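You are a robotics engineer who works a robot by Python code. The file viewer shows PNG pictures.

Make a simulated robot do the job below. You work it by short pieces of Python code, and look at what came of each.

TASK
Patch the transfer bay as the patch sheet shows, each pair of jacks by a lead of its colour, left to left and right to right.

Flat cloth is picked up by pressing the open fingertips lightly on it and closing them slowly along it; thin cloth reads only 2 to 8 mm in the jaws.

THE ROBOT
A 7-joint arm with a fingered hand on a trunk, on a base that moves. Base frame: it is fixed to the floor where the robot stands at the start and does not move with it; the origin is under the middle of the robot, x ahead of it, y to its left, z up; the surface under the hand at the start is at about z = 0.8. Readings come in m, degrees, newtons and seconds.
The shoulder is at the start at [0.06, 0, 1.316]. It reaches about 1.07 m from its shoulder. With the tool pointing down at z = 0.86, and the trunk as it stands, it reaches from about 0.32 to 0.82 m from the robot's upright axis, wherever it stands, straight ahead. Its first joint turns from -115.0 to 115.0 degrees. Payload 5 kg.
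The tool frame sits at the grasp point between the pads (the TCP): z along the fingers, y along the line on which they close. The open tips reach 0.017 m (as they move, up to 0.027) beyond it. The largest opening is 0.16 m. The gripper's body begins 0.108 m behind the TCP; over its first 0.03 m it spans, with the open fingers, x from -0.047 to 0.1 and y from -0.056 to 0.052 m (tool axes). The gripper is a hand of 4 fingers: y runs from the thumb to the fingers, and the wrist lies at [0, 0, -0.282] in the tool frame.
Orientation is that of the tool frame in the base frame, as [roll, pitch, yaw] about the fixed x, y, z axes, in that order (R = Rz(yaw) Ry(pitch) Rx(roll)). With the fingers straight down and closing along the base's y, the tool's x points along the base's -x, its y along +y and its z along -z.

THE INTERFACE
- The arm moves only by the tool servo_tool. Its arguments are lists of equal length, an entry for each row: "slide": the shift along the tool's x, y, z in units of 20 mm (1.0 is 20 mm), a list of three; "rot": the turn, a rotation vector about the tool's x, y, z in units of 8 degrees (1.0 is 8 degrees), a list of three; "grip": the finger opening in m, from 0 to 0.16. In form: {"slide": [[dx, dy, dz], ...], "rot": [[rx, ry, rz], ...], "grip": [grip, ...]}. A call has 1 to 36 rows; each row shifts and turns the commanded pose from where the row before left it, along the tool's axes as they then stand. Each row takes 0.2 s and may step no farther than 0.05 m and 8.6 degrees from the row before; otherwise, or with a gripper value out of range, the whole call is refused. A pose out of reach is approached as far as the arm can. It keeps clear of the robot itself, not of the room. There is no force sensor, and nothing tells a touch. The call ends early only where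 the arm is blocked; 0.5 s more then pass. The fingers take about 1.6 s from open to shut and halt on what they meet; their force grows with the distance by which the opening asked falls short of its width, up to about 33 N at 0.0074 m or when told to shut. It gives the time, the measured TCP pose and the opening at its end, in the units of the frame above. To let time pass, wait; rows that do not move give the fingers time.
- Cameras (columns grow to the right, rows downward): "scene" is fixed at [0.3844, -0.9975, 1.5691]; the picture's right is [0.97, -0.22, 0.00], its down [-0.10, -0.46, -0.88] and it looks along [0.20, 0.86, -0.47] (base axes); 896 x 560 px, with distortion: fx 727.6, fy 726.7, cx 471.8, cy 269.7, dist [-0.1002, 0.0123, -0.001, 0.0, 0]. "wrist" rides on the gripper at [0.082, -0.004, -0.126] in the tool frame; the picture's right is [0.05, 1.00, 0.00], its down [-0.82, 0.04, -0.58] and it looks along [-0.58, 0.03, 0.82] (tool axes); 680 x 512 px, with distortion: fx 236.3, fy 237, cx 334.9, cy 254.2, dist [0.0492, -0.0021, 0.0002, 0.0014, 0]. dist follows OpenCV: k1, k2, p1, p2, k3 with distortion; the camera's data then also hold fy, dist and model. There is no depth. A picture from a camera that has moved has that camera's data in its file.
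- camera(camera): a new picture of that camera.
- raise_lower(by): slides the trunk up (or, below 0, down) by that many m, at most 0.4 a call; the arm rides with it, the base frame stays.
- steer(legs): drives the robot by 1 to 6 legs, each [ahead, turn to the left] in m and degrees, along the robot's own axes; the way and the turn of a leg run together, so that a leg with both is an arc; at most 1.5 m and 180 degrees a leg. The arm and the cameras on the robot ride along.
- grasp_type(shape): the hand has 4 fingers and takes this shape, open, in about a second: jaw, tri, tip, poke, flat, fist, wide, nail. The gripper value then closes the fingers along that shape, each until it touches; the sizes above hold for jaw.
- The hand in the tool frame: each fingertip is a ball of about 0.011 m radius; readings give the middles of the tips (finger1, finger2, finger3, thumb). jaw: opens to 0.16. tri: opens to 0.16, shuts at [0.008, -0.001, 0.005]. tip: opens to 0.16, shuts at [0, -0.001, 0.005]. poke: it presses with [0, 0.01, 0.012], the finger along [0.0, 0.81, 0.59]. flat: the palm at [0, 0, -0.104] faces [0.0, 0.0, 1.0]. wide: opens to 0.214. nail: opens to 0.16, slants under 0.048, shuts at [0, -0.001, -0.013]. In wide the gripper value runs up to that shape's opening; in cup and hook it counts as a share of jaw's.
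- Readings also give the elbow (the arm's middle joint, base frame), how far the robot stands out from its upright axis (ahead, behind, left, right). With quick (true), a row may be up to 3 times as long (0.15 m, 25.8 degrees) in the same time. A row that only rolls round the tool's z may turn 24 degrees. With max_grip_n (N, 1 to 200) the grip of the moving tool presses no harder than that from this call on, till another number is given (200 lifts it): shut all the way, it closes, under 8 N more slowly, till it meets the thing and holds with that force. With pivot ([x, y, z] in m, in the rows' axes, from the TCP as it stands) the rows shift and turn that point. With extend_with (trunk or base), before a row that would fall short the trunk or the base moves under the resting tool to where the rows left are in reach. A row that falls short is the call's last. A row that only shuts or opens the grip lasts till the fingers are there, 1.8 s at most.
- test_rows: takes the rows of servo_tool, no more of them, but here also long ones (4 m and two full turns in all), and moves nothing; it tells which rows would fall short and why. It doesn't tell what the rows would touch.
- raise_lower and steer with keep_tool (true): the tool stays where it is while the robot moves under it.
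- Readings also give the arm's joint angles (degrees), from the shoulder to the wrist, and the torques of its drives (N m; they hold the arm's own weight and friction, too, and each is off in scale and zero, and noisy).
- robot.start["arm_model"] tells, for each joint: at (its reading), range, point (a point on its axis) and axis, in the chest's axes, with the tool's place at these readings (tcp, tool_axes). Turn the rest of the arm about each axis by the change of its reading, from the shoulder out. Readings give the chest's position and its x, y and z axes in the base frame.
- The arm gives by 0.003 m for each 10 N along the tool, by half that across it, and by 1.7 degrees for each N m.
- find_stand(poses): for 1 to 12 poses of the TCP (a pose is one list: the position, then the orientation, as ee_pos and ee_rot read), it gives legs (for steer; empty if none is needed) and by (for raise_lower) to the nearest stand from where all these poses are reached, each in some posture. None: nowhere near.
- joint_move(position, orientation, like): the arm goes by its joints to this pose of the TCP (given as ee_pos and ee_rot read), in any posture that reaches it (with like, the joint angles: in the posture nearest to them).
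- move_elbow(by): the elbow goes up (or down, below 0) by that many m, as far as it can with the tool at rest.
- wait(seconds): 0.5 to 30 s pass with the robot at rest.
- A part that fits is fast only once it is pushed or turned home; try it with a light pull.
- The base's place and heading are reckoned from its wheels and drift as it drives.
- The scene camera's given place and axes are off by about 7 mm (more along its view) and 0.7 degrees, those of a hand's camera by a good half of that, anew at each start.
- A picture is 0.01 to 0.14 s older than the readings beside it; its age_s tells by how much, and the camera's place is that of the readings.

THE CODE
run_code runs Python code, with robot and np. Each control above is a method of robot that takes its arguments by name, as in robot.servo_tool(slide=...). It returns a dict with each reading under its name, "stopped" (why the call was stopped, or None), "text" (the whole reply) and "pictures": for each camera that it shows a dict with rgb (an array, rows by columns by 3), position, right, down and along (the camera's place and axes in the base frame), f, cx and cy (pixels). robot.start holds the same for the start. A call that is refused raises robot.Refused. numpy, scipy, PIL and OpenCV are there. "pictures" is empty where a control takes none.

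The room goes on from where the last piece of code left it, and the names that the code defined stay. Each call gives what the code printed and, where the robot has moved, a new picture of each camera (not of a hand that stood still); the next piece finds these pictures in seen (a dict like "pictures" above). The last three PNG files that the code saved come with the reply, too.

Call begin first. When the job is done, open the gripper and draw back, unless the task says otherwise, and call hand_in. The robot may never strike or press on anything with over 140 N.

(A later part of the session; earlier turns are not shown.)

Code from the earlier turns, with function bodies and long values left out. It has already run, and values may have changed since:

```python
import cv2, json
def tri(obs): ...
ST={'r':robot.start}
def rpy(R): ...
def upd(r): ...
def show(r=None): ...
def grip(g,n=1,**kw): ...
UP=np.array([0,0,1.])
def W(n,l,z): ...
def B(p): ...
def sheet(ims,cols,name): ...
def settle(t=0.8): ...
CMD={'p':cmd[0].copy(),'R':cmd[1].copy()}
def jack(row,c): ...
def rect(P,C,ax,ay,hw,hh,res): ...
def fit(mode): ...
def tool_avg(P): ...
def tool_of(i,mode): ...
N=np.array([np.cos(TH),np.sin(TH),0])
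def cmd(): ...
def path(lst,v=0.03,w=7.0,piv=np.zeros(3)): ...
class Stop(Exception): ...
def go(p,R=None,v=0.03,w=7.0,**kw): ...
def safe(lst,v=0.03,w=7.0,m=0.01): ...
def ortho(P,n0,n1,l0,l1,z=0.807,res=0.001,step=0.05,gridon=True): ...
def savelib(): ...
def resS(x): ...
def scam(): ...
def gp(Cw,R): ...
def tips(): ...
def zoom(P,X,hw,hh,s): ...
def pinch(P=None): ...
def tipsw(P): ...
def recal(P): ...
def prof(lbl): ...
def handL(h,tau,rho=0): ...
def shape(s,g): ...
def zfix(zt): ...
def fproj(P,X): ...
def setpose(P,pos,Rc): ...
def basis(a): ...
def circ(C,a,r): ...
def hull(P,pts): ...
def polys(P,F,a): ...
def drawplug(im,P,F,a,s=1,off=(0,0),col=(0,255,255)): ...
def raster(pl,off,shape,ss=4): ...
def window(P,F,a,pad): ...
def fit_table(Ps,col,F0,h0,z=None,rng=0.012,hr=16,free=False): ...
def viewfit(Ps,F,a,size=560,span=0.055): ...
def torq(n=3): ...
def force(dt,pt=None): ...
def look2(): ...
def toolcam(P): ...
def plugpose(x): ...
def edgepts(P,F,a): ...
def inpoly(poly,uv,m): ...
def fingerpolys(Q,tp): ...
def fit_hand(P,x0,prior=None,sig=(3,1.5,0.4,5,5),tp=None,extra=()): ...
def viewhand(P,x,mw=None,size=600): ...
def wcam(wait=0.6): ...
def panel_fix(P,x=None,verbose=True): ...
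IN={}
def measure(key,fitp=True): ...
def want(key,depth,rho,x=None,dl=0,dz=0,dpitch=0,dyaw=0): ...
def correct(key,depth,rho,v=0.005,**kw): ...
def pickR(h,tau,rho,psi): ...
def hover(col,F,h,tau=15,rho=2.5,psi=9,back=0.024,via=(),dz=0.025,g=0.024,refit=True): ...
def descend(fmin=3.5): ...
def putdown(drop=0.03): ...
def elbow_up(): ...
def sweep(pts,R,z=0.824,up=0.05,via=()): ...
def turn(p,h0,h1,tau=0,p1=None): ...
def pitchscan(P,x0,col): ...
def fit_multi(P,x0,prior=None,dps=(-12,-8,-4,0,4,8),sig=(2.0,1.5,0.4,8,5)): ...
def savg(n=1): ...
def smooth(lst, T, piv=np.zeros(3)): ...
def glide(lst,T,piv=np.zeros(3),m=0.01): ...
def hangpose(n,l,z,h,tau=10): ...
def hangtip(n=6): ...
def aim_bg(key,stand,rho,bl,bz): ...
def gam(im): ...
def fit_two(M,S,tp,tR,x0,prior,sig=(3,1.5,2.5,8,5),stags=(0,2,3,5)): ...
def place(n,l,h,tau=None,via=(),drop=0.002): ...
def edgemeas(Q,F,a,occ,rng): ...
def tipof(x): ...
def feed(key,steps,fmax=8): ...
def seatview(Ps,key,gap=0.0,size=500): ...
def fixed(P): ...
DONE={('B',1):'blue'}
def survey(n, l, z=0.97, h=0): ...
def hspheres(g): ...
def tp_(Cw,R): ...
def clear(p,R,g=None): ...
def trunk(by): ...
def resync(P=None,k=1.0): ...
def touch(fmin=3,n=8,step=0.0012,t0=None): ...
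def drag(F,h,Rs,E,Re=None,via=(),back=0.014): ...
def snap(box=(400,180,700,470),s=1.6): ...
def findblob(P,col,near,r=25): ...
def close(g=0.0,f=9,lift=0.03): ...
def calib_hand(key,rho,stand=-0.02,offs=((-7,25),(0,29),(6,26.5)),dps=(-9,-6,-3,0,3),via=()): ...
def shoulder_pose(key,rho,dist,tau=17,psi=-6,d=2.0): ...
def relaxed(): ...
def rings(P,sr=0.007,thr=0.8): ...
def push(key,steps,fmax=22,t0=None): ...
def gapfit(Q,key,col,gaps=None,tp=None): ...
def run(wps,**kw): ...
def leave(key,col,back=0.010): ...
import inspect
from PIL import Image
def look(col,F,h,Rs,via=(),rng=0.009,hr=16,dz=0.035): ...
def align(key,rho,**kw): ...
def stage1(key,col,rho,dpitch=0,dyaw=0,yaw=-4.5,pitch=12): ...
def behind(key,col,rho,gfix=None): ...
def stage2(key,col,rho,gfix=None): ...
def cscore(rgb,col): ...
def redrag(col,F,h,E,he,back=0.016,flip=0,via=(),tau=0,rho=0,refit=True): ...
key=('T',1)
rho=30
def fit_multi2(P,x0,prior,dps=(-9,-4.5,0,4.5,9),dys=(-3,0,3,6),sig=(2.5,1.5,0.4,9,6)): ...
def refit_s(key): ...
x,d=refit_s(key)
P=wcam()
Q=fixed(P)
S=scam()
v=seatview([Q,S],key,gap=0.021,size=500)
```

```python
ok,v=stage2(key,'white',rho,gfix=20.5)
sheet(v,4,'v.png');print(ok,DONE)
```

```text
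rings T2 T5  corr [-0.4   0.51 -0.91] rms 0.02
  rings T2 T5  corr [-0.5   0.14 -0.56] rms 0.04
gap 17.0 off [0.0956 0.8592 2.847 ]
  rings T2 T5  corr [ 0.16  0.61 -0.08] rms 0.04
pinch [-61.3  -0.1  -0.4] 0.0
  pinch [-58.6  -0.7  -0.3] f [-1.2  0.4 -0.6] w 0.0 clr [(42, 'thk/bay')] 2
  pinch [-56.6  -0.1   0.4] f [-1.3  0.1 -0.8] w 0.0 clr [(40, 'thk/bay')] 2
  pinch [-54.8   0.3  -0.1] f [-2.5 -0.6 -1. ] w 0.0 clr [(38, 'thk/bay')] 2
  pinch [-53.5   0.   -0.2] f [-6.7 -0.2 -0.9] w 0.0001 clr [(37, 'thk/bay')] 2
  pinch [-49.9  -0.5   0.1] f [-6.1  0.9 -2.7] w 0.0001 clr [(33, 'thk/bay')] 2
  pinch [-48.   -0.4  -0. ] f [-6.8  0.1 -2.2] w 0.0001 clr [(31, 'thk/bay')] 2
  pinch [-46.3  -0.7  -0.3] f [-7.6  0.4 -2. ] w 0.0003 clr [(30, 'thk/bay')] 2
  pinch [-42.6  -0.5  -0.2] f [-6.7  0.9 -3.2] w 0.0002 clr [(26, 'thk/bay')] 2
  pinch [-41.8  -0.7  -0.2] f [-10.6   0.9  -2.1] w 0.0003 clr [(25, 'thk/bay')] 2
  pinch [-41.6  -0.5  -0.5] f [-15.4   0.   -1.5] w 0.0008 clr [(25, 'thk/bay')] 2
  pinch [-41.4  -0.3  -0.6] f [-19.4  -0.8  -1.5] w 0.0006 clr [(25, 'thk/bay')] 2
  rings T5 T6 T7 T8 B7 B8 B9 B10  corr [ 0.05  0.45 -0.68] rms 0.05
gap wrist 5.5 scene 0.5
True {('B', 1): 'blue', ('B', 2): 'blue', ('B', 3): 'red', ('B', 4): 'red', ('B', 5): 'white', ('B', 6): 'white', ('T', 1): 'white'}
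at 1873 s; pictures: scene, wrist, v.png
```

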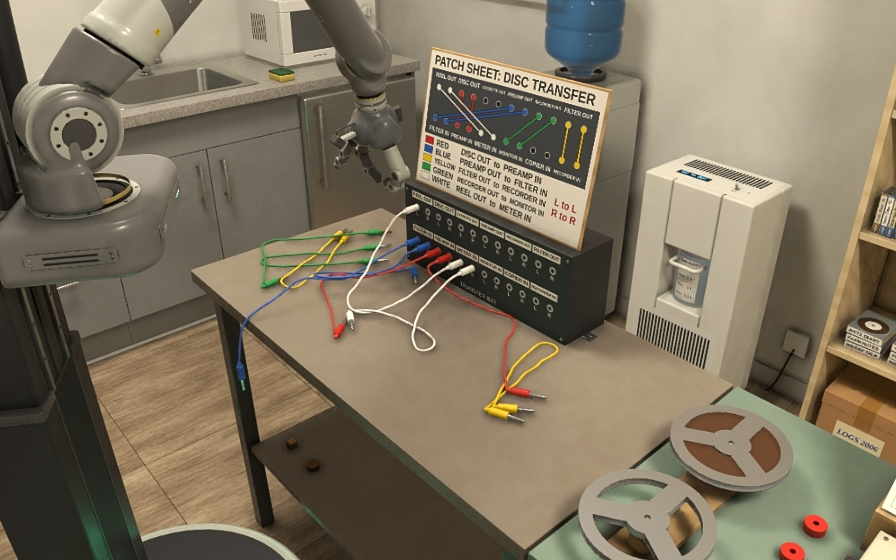

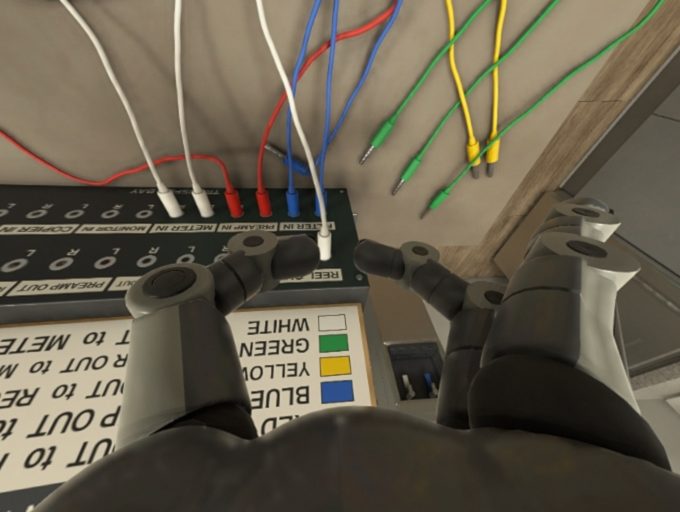

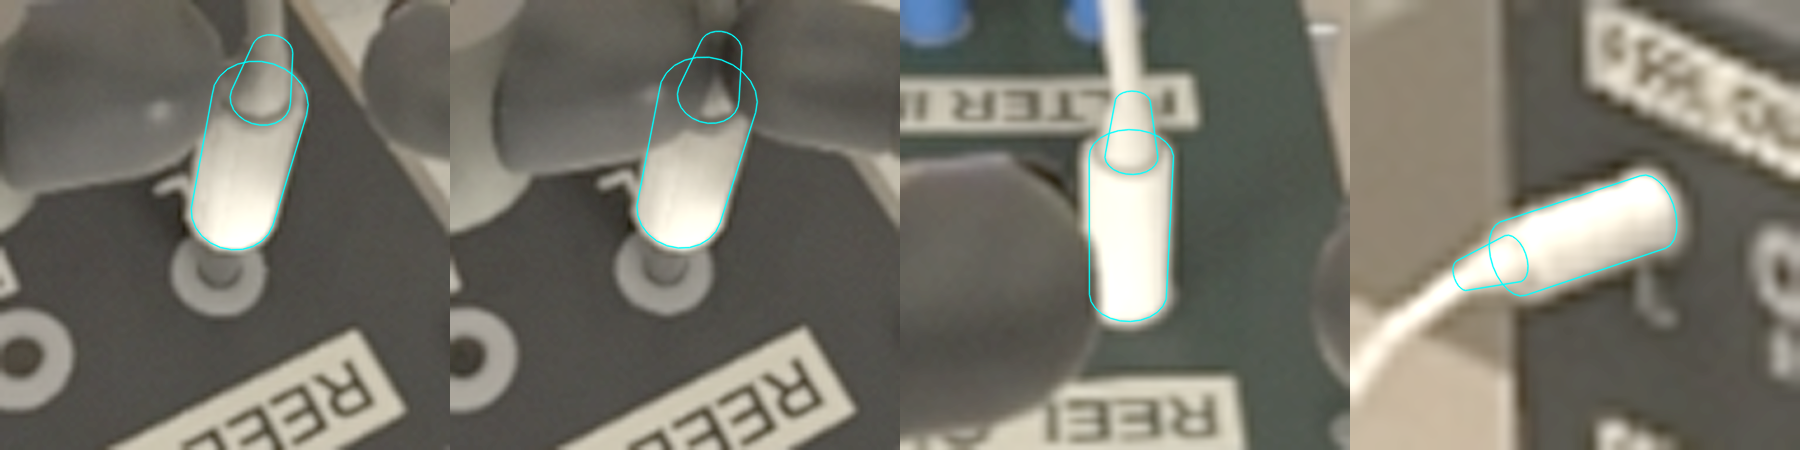

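```python
safe([(W(0.56,0.04,1.02),handL(0,5))]);shape('tip',0.004);elbow_up();resync()
safe([(W(0.50,-0.06,0.95),handL(0,0))]);P1=wcam();resync(P1);S=scam()
a=ortho(P1,0.34,0.66,-0.26,0.18,res=0.0005);b=cv2.resize(S['rgb'][240:380,290:483],(a.shape[1],a.shape[0]),interpolation=cv2.INTER_CUBIC)
sheet([gam(a),b],2,'o.png');show()
```

```text
t 1884.6 p [0.462, 0.2001, 0.9519] [179.5, 0.4, -150.0] g 0.0041 q [-14.4, 38.2, 13.3, 121.0, -27.2, 26.0, -82.6]
at 1885 s; pictures: scene, wrist, o.png
```

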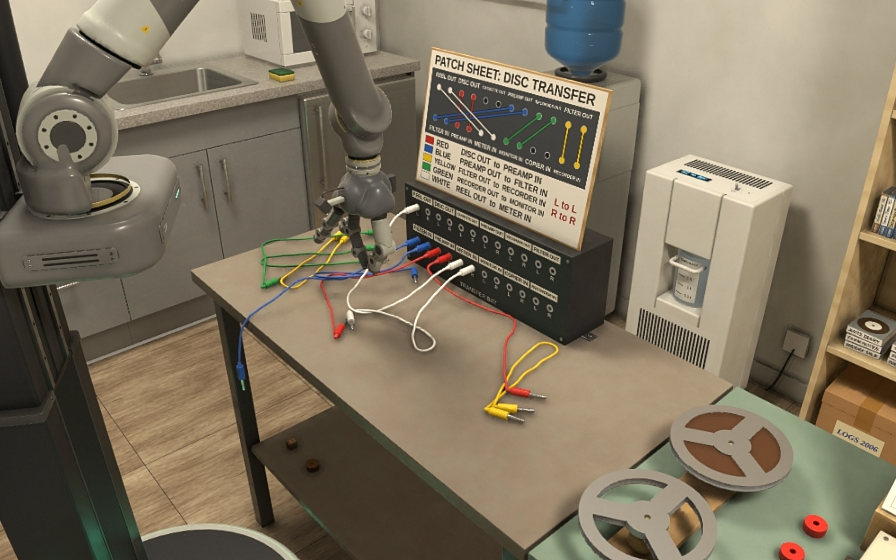

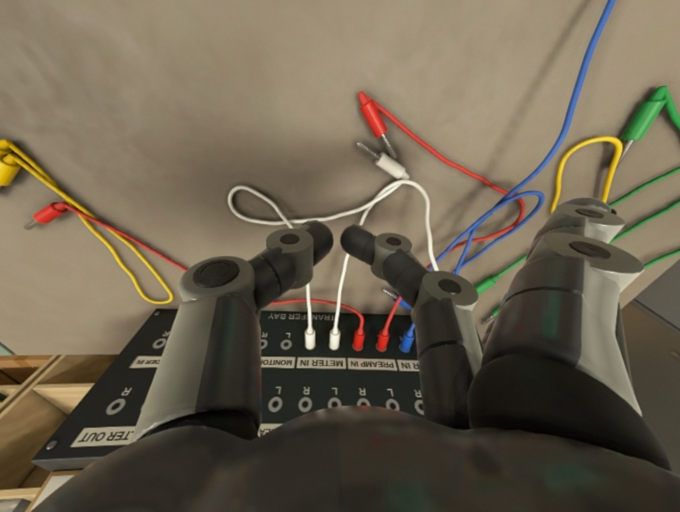

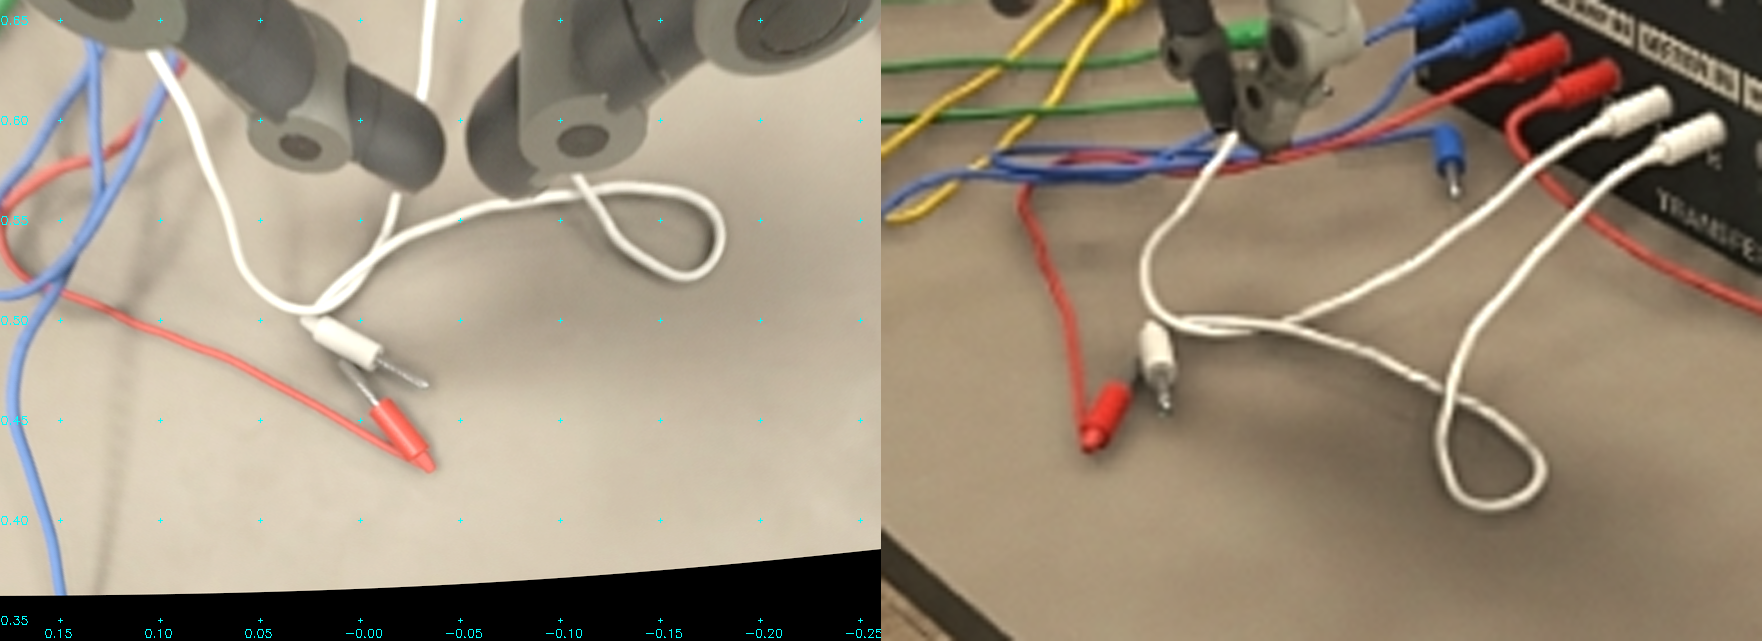

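```python
for uw,us in (((229,205),(434,346)),((240,186),(423,351)),((403,182),(350,309)),((392,167),(351,321)),((357,143),(351,330))):
    r=tri([(P1,uw),(S,us)]);print(B(r[0]) if isinstance(r,tuple) else B(r),r[1] if isinstance(r,tuple) else '')
b=ortho(S,0.34,0.66,-0.26,0.18,res=0.0005);Image.fromarray(b).save('o.png')
```

```text
[ 0.5474 -0.1825  0.8061] [array([-0.3,  1.3]), array([-0.7,  0.5])]
[ 0.5287 -0.1698  0.7956] [array([-0.8,  2.8]), array([-1.6,  1. ])]
[0.5028 0.0235 0.8127] [array([ 0.7, -1.1]), array([ 0.7, -0.2])]
[0.4939 0.0122 0.7927] [array([-0.1,  0.2]), array([-0.1,  0. ])]
[ 0.4666 -0.0324  0.8049] [array([ 0.8, -1.4]), array([ 0.8, -0.2])]
at 1885 s; pictures: o.png
```

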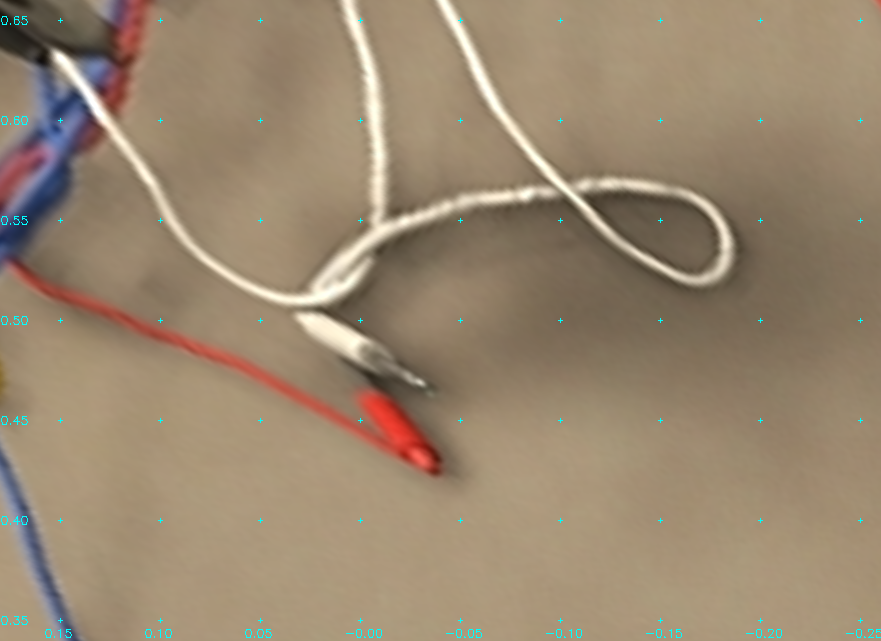

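```python
ims=sweep([(0.543,-0.179),(0.52,-0.25),(0.47,-0.31)],handL(0,0,0),z=0.8225,up=0.07,via=[(W(0.53,-0.17,0.92),handL(0,0))])
sheet(ims,2,'o.png');show()
```

```text
down [1.8813 0.7947 1.0274] f [-0.2 -0.4  0.5]
t 1898.1 p [0.5641, -0.034, 0.8887] [179.6, 0.4, -150.1] g 0.0042 q [15.9, 50.8, 14.0, 108.3, -33.1, 27.6, -109.9]
at 1898 s; pictures: scene, wrist, o.png
```

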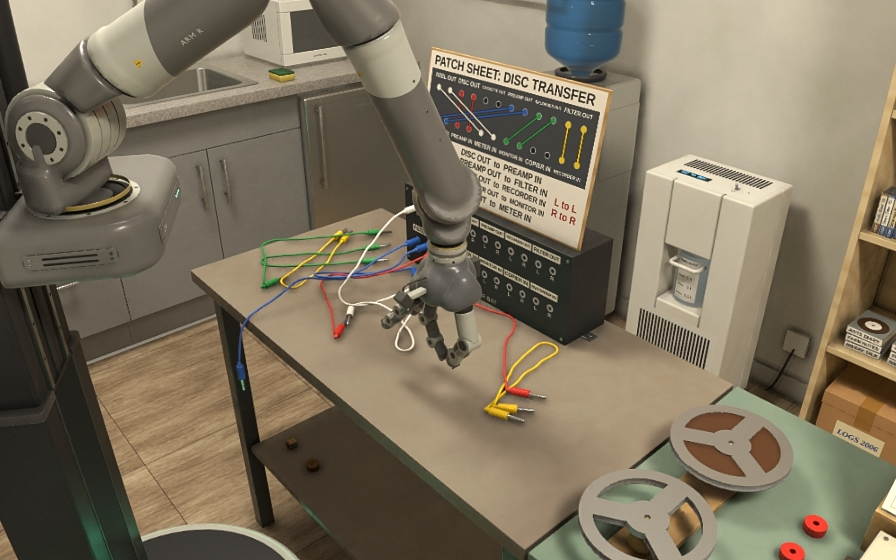

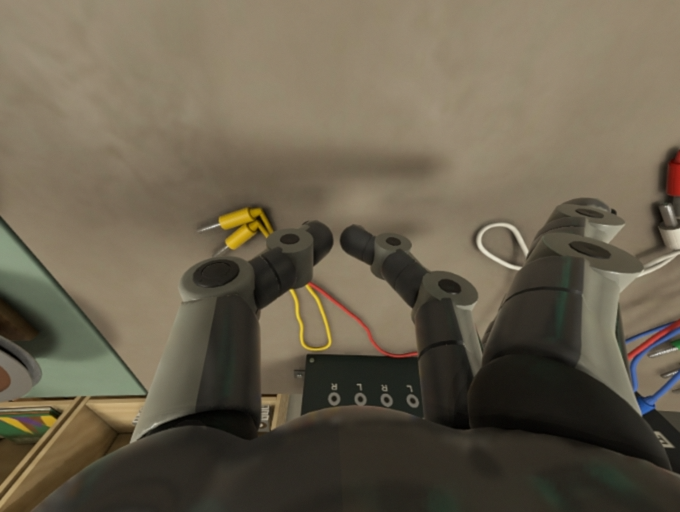

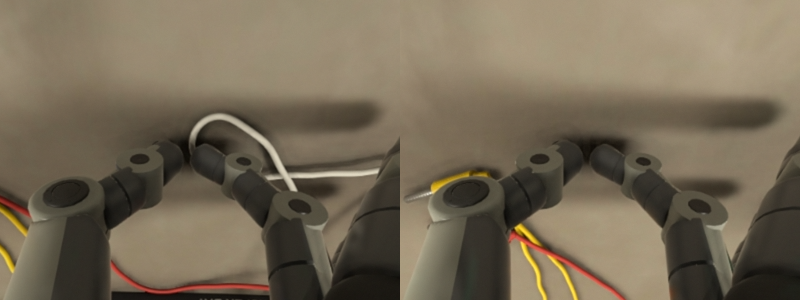

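```python
safe([(W(0.52,-0.14,0.93),handL(0,0))]);P1=wcam();resync(P1);S=scam()
a=ortho(P1,0.38,0.66,-0.26,0.12,res=0.0005);b=ortho(S,0.38,0.66,-0.26,0.12,res=0.0005)
sheet([gam(a),b],2,'o.png')
```

```text
at 1900 s; pictures: scene, wrist, o.png
```

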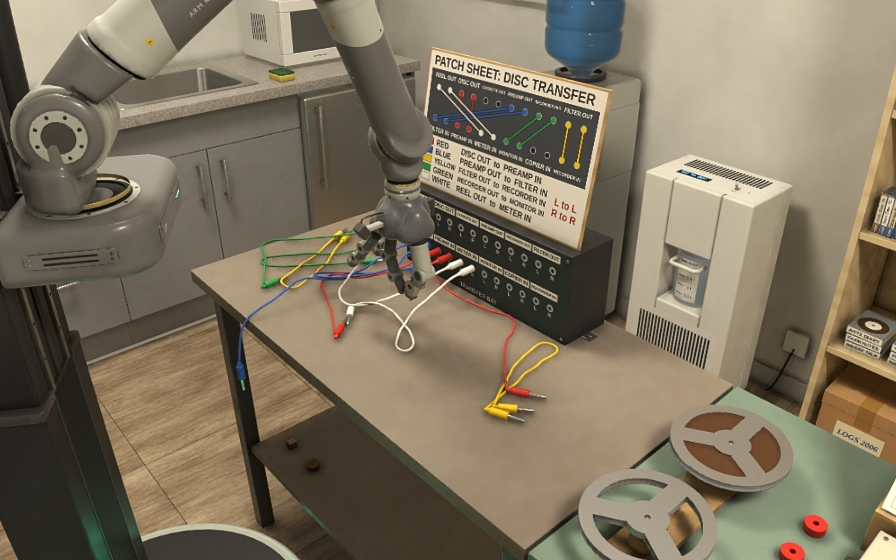

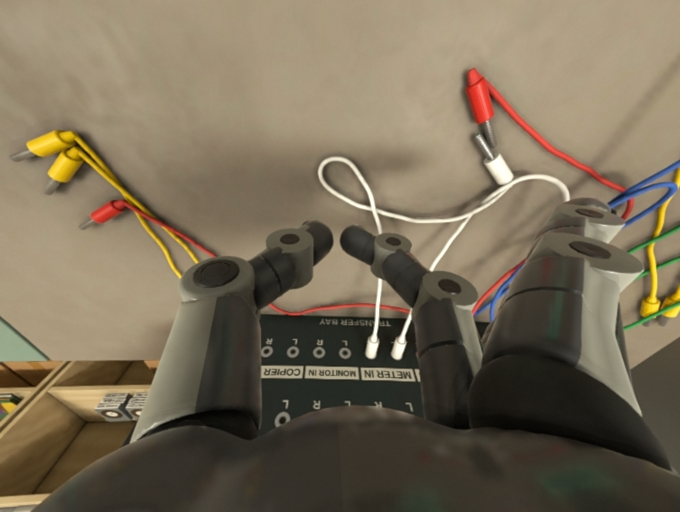

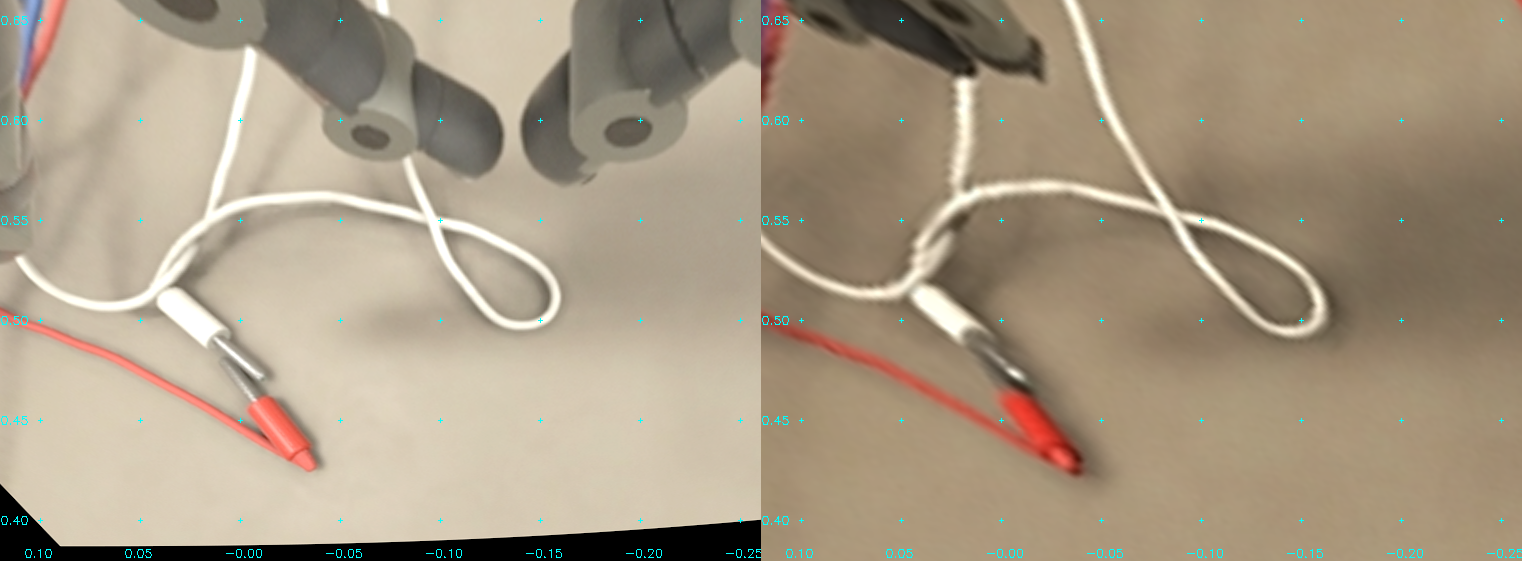

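```python
def sweep2(pts,R,via=(),up=0.07,v=0.006,snaps=True,lift=0.0006):
    A=W(pts[0][0],pts[0][1],0.8235)
    safe(list(via)+[(A+UP*0.035,R)],m=0.002);P=wcam();resync(P,0.8);go(A+UP*0.035,R)
    t0=torq(3);go(A,R,v=0.006);ok=touch(2.5,9,t0=t0);zc=CMD['p'][2]+lift;P1=wcam(0);ims=[P1['rgb'][60:380,130:570]]
    for p in pts[1:]:
        go(W(p[0],p[1],zc),R,v=v);f=force(torq(1)-t0,CMD['p']);print('  at',p,f.round(1),ST['r']['ee_pos'][2])
        if snaps: ims.append(cv2.resize(scam()['rgb'][220:420,280:555],(440,320),interpolation=cv2.INTER_CUBIC))
        if np.hypot(f[0],f[1])>7: print('force stop');break
    P2=wcam(0);ims.append(P2['rgb'][60:380,130:570])
    back=W(pts[-2][0]-pts[-1][0],pts[-2][1]-pts[-1][1],0);back*=0.004/np.linalg.norm(back)
    go(CMD['p']+back+UP*0.002,R);go(CMD['p']+UP*up,R,v=0.015)
    return ims
p0=W(0.50,-0.16,0.93)
safe(turn(CMD['p'],0,-220,0,p0));elbow_up();resync();show()
ims=sweep2([(0.504,-0.154),(0.48,-0.20),(0.46,-0.25),(0.445,-0.30)],handL(-220,0,0))
sheet(ims,3,'o.png');show()
```

```text
t 1909.2 p [0.5158, 0.1095, 0.9321] [-179.4, -0.3, -10.2] g 0.0042 q [-26.0, 42.7, -14.7, 117.0, 20.5, 26.6, 83.3]
  z 0.8223 0.8218 [ 0.8 -0.1 -2.2]
  z 0.8211 0.821 [ 0.4 -0.3 -2. ]
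  z 0.8199 0.8198 [ 0.3 -0.1 -0.9]
  z 0.8187 0.8177 [0.4 1.  0.2]
  z 0.8175 0.8178 [ 1.1 -0.1  5.5]
  at (0.48, -0.2) [6.1 4.6 6.7] 0.8194
force stop
t 1926.8 p [0.5161, 0.0675, 0.8893] [-179.4, -0.3, -10.3] g 0.0037 q [-17.3, 47.4, -10.4, 116.8, 22.4, 20.5, 79.0]
at 1927 s; pictures: scene, wrist, o.png
```

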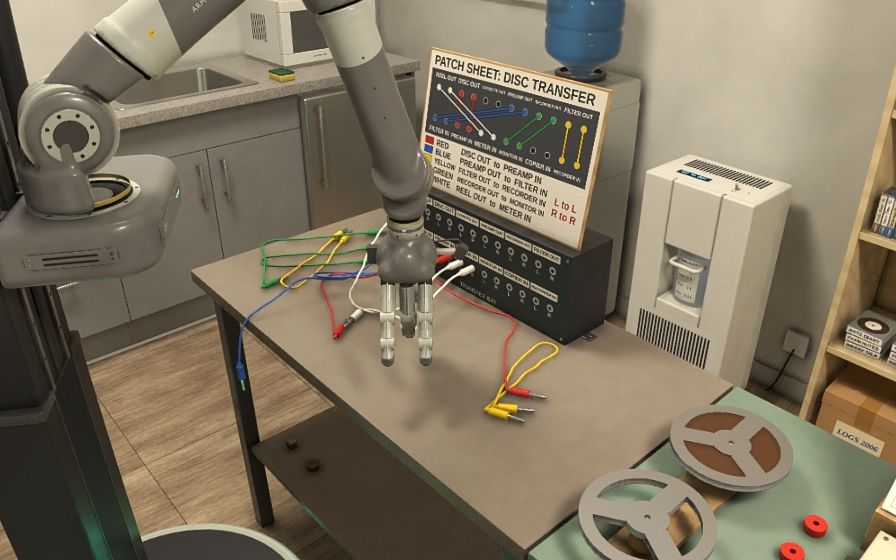

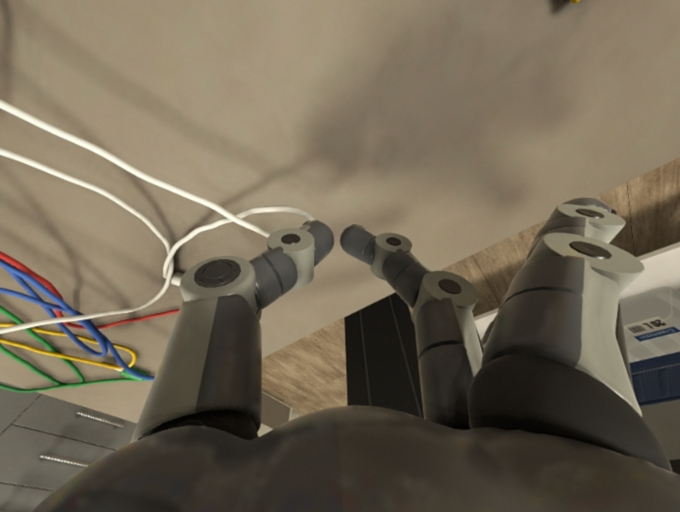

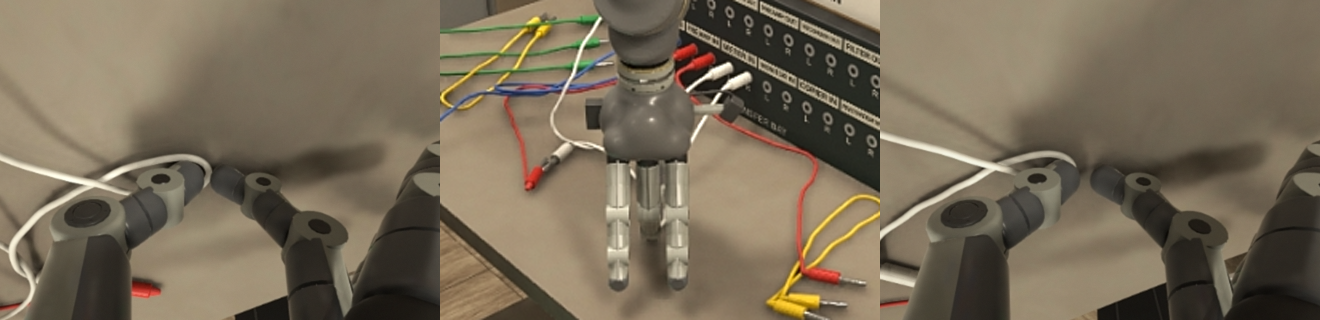

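```python
go(W(0.50,-0.19,0.92)+CMD['R'][:,0]*0.03);P1=wcam();S=scam()
a=ortho(P1,0.40,0.62,-0.26,0.08,res=0.0005,step=0.02)
sheet([gam(a)],1,'o.png')
```

```text
at 1928 s; pictures: scene, wrist, o.png
```

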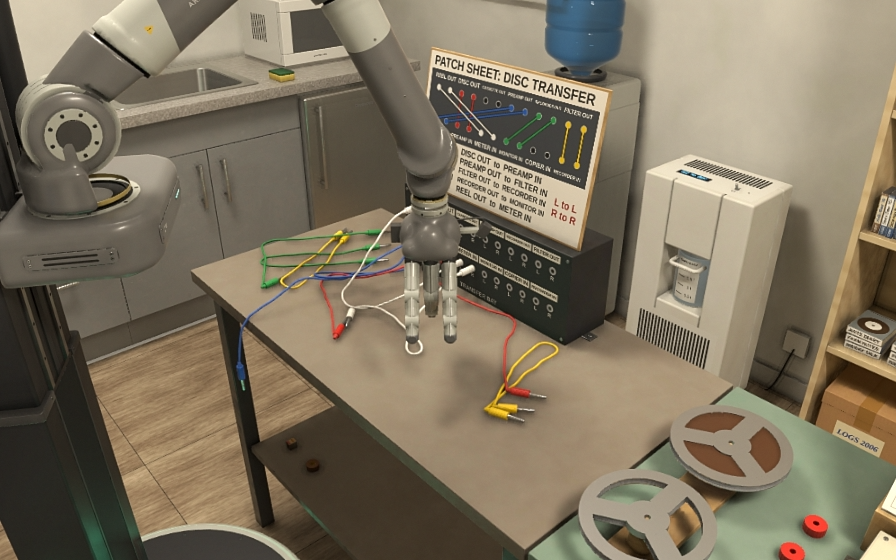

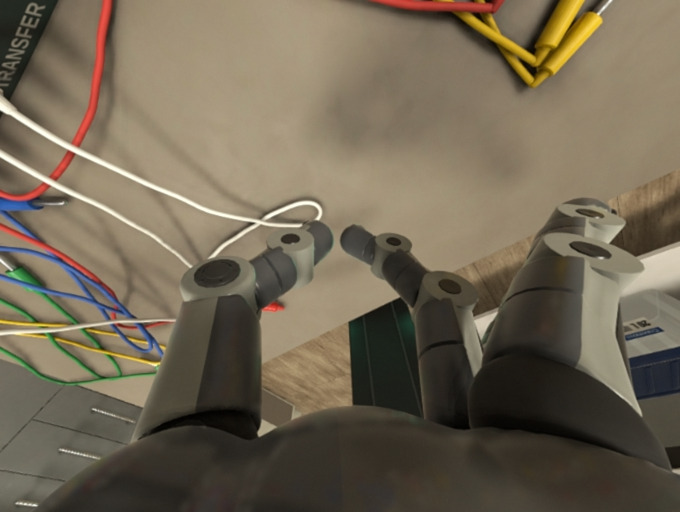

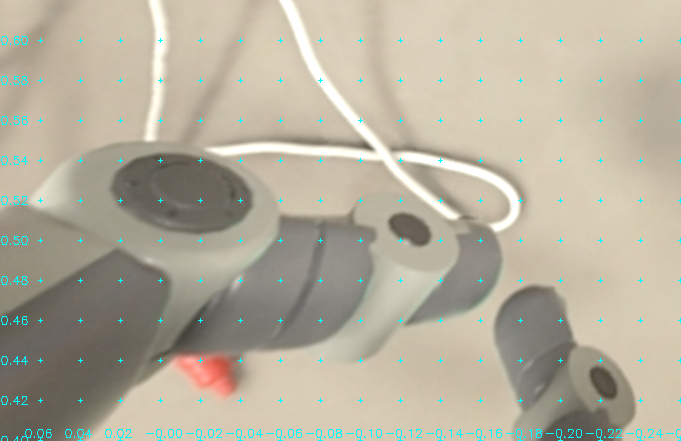

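```python
ims=sweep2([(0.513,-0.173),(0.485,-0.215),(0.462,-0.26),(0.445,-0.30)],handL(-212,0,0),lift=0.002)
sheet(ims,3,'o.png');show()
```

```text
z 0.8223 0.8209 [ 0.1 -0.2 -1.2]
  z 0.8211 0.8209 [ 0.6  0.1 -0.4]
  z 0.8199 0.8188 [ 0.4  0.1 -0.6]
  z 0.8187 0.8194 [0.5 0.2 0.2]
  z 0.8175 0.8187 [-0.3 -0.2  4.6]
  at (0.485, -0.215) [6.7 3.7 3.1] 0.8201
force stop
t 1946.2 p [0.5266, 0.0589, 0.8922] [-179.5, -0.1, -2.5] g 0.0037 q [-15.1, 47.7, -9.3, 114.8, 17.4, 22.2, 73.9]
at 1946 s; pictures: scene, wrist, o.png
```

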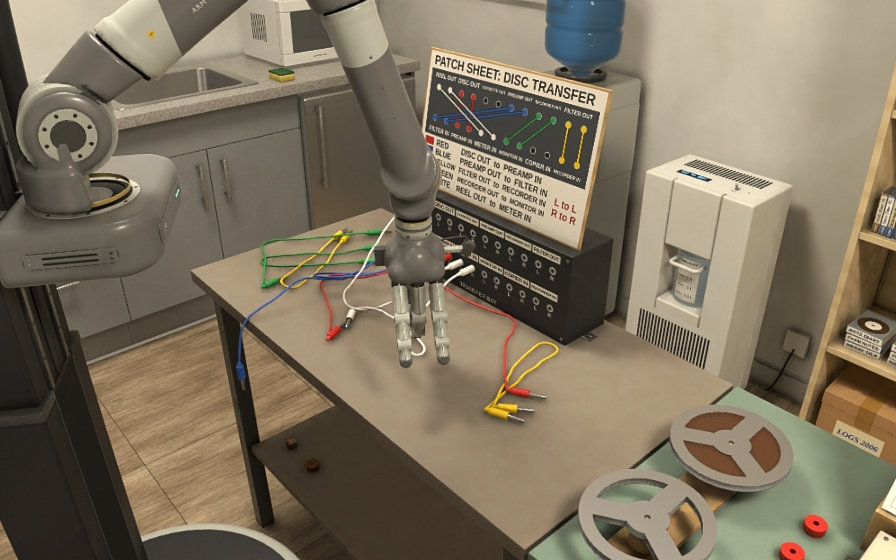

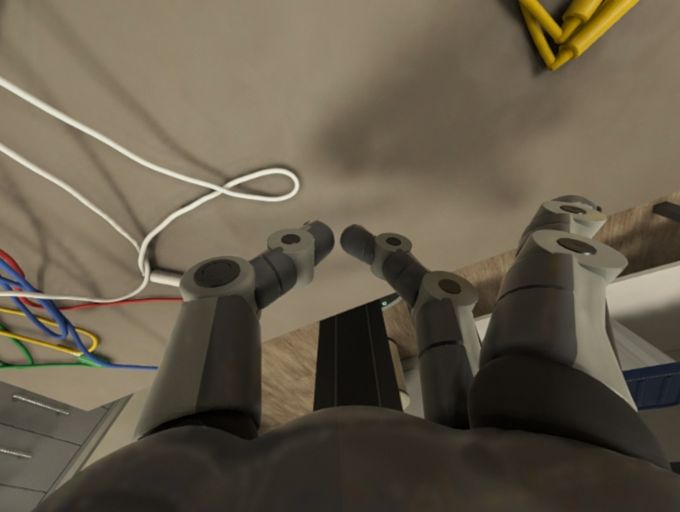

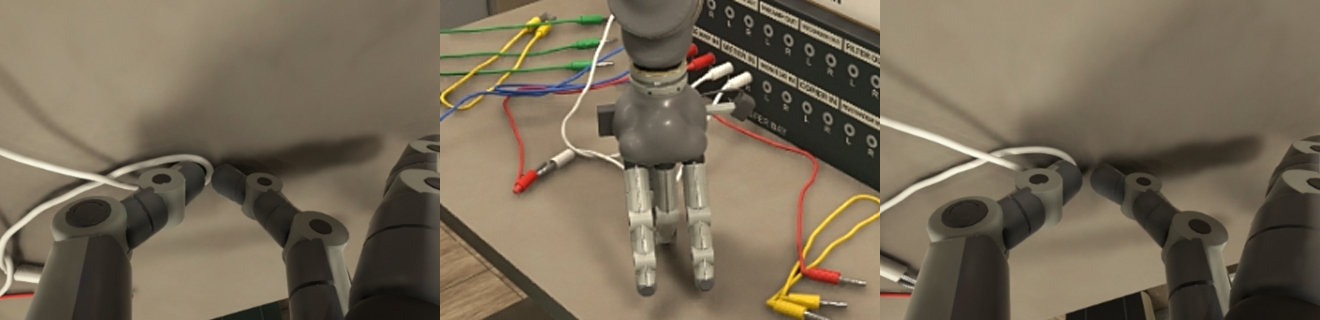

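```python
S=scam();v=[]
for k in (('B',5),('B',6),('T',1)):
    print(k,gapfit(S,k,'white'));v+=seatview([S],k,size=400)
sheet(v,3,'v.png')
P1=wcam(0);a=ortho(P1,0.40,0.62,-0.26,0.08,res=0.0005,step=0.02)
sheet([gam(a)],1,'o.png')
```

```text
('B', 5) 0.0
('B', 6) 0.0
('T', 1) 10.0
at 1946 s; pictures: v.png, o.png
```

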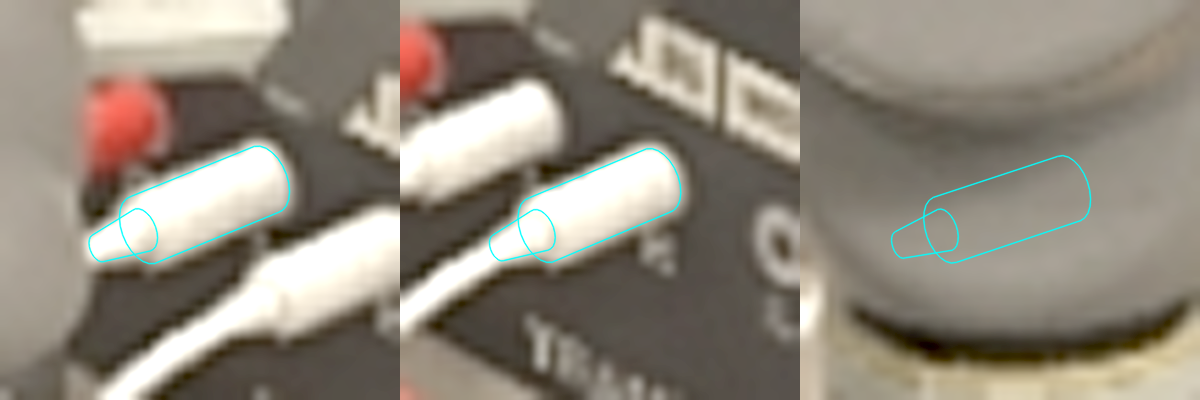

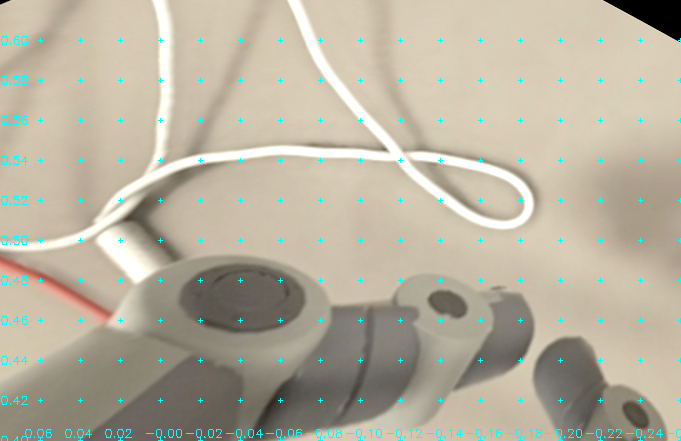

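```python
def corddrag(pts,R,via=(),fmin=3,fstop=5.5,up=0.07,z0=0.8275,box=(280,220,555,420)):
    A=W(pts[0][0],pts[0][1],z0)
    safe(list(via)+[(A+UP*0.03,R)],m=0.002);P=wcam();resync(P,0.8);go(A+UP*0.03,R)
    t0=torq(3);go(A,R,v=0.006);ok=touch(fmin,10,t0=t0);zc=CMD['p'][2];P1=wcam(0);ims=[P1['rgb'][60:380,130:570]]
    for p in pts[1:]:
        go(W(p[0],p[1],zc),R,v=0.005);f=force(torq(1)-t0,CMD['p']);print('  at',p,f.round(1),ST['r']['ee_pos'][2])
        ims.append(cv2.resize(scam()['rgb'][box[1]:box[3],box[0]:box[2]],(440,320),interpolation=cv2.INTER_CUBIC))
        if np.hypot(f[0],f[1])>fstop: print('force stop');break
    P2=wcam(0);ims.append(P2['rgb'][60:380,130:570]);go(CMD['p']+UP*up,R,v=0.012)
    return ims
ims=corddrag([(0.5385,-0.157),(0.55,-0.20),(0.567,-0.24),(0.585,-0.27),(0.597,-0.29)],handL(-187,0,0))
sheet(ims,3,'o.png');show()
```

```text
z 0.8263 0.825 [-0.1 -0.3 -1.5]
  z 0.8251 0.8237 [ 0.2  0.  -1.4]
  z 0.8239 0.8213 [-0.  -0.5 -1.4]
  z 0.8227 0.8209 [ 0.2 -0.1  0.3]
  z 0.8215 0.8212 [-0.8 -0.8  2. ]
  z 0.8203 0.8213 [-1.3 -0.2  6.2]
  at (0.55, -0.2) [-0.3  2.1  2.1] 0.821
  at (0.567, -0.24) [-2.3  2.7  3.2] 0.822
  at (0.585, -0.27) [-1.2  3.6  1.2] 0.8216
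  at (0.597, -0.29) [-1.   3.1 -3.4] 0.8209
t 1972.2 p [0.6614, 0.0437, 0.8892] [-179.9, -0.5, 22.6] g 0.0019 q [-8.8, 57.7, -6.5, 88.4, 0.2, 39.5, 53.9]
at 1972 s; pictures: scene, wrist, o.png
```

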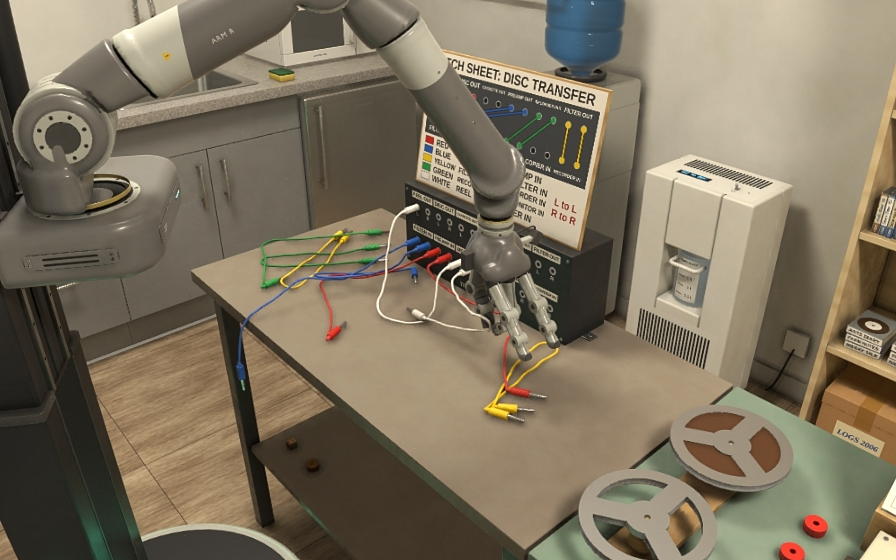

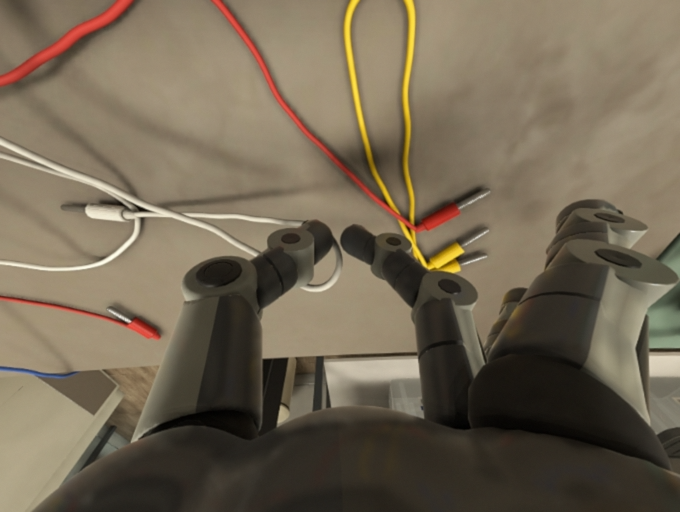

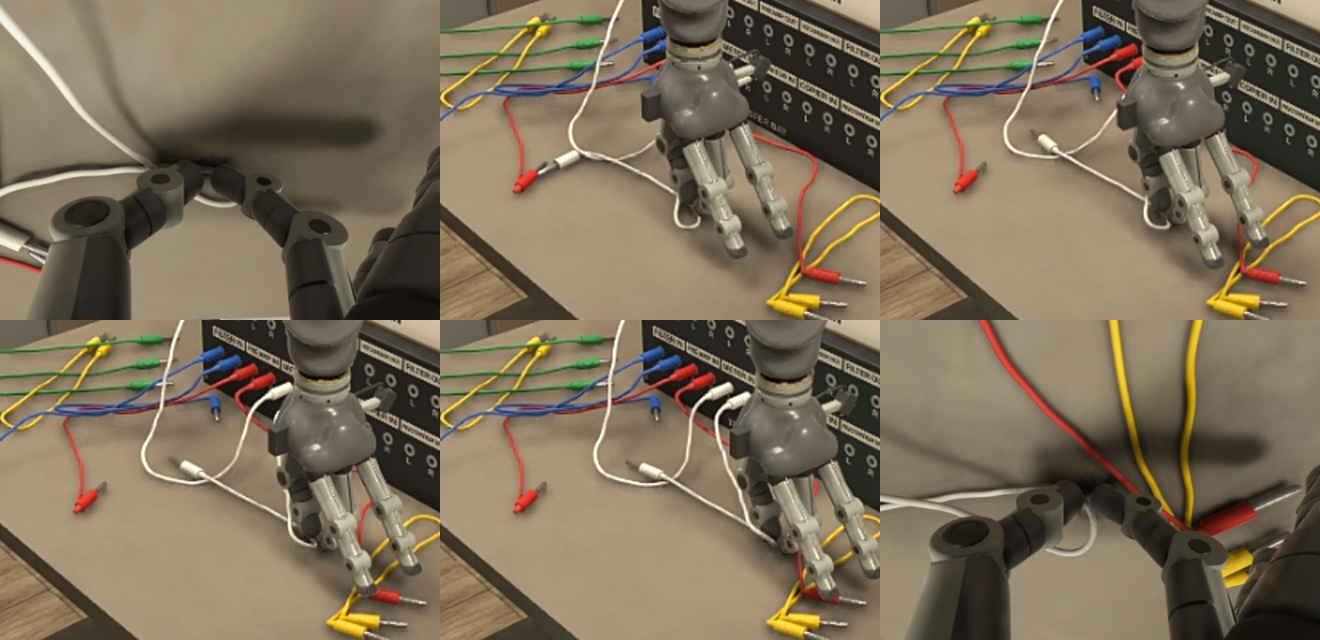

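```python
p0=W(0.55,-0.20,0.95)
safe([(p0,CMD['R'])]+turn(p0,-187,60,0,W(0.55,-0.13,0.95)));elbow_up();resync();P1=wcam();S=scam()
a=ortho(P1,0.42,0.72,-0.32,0.08,res=0.0005);b=ortho(S,0.42,0.72,-0.32,0.08,res=0.0005)
sheet([gam(a),b],2,'o.png');show()
```

```text
t 1983.7 p [0.542, 0.1579, 0.9478] [-179.6, 0.3, -90.4] g 0.0047 q [-4.1, 43.7, 16.7, 110.4, -32.5, 33.3, -150.6]
at 1984 s; pictures: scene, wrist, o.png
```

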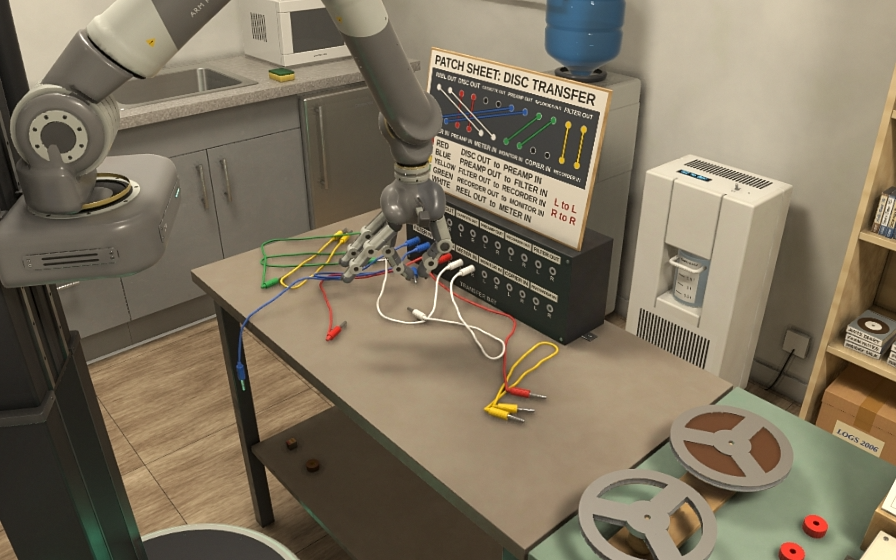

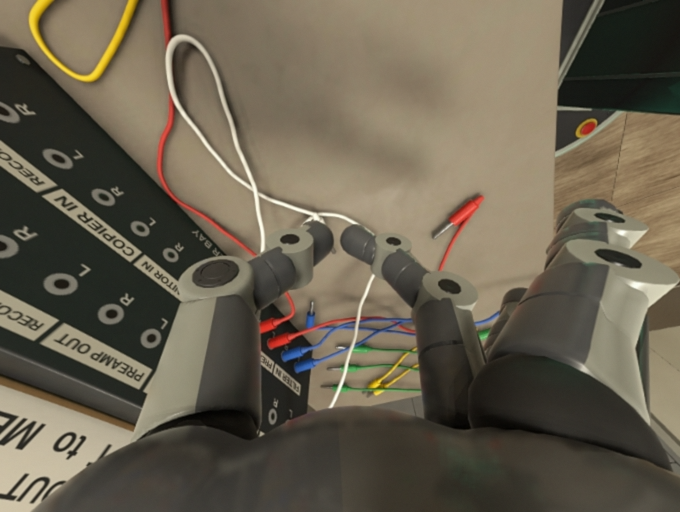

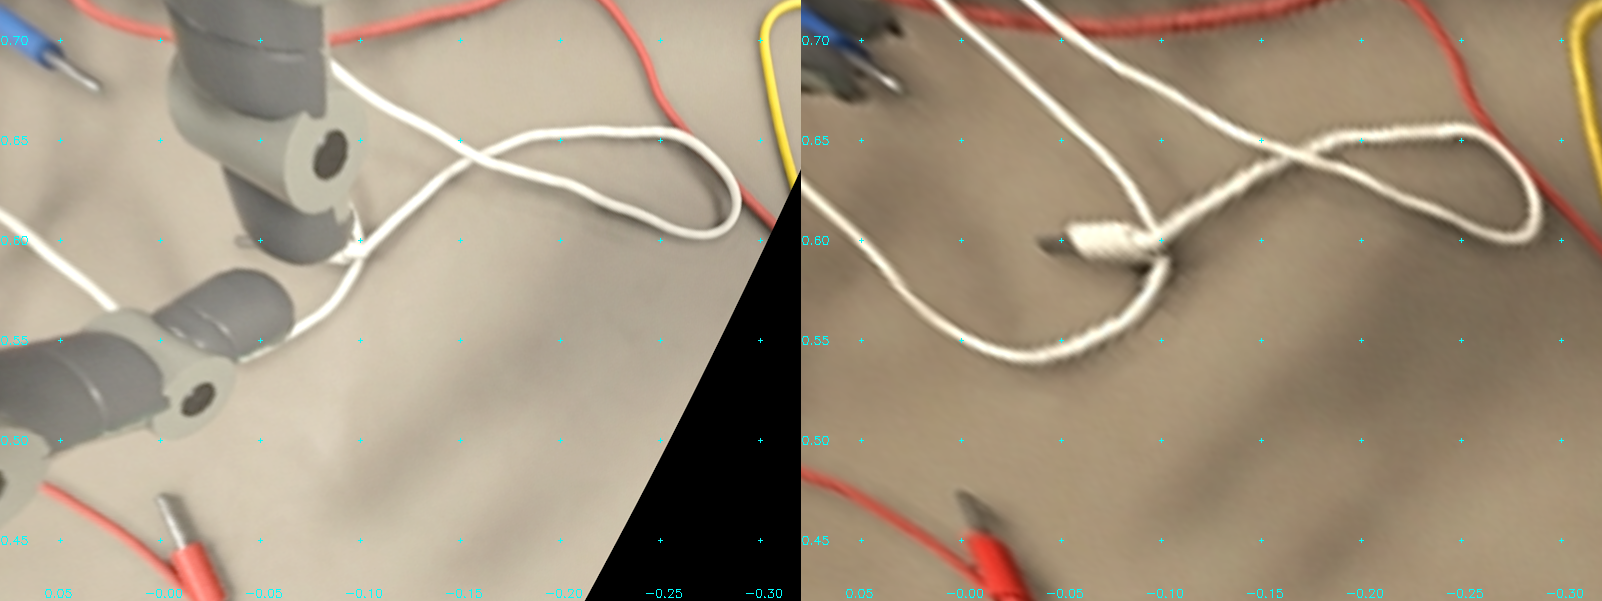

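```python
def wristflip(which):
    p=W(0.47,-0.18,1.08);R=handL(0,0)
    like={'neg':[-31,36,-22,112,-138,-40,55],'pos':[-2,32,6,116,-12,34,-105]}[which]
    safe([(p,R)],v=0.03)
    r=upd(robot.joint_move(position=[float(x) for x in p],orientation=[float(x) for x in rpy(R)],like=like));CMD['p'],CMD['R']=p.copy(),R.copy();settle(0.5);resync();show()
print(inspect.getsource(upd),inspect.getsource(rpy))
safe([(W(0.52,-0.15,1.02),handL(30,0))]);wristflip('neg')
```

```text
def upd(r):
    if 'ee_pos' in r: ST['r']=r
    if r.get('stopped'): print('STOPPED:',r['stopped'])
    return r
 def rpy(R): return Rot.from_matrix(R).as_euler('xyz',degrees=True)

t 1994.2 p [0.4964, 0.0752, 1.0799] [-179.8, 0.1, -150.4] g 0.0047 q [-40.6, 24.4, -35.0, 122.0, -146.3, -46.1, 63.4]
at 1994 s; pictures: scene, wrist
```

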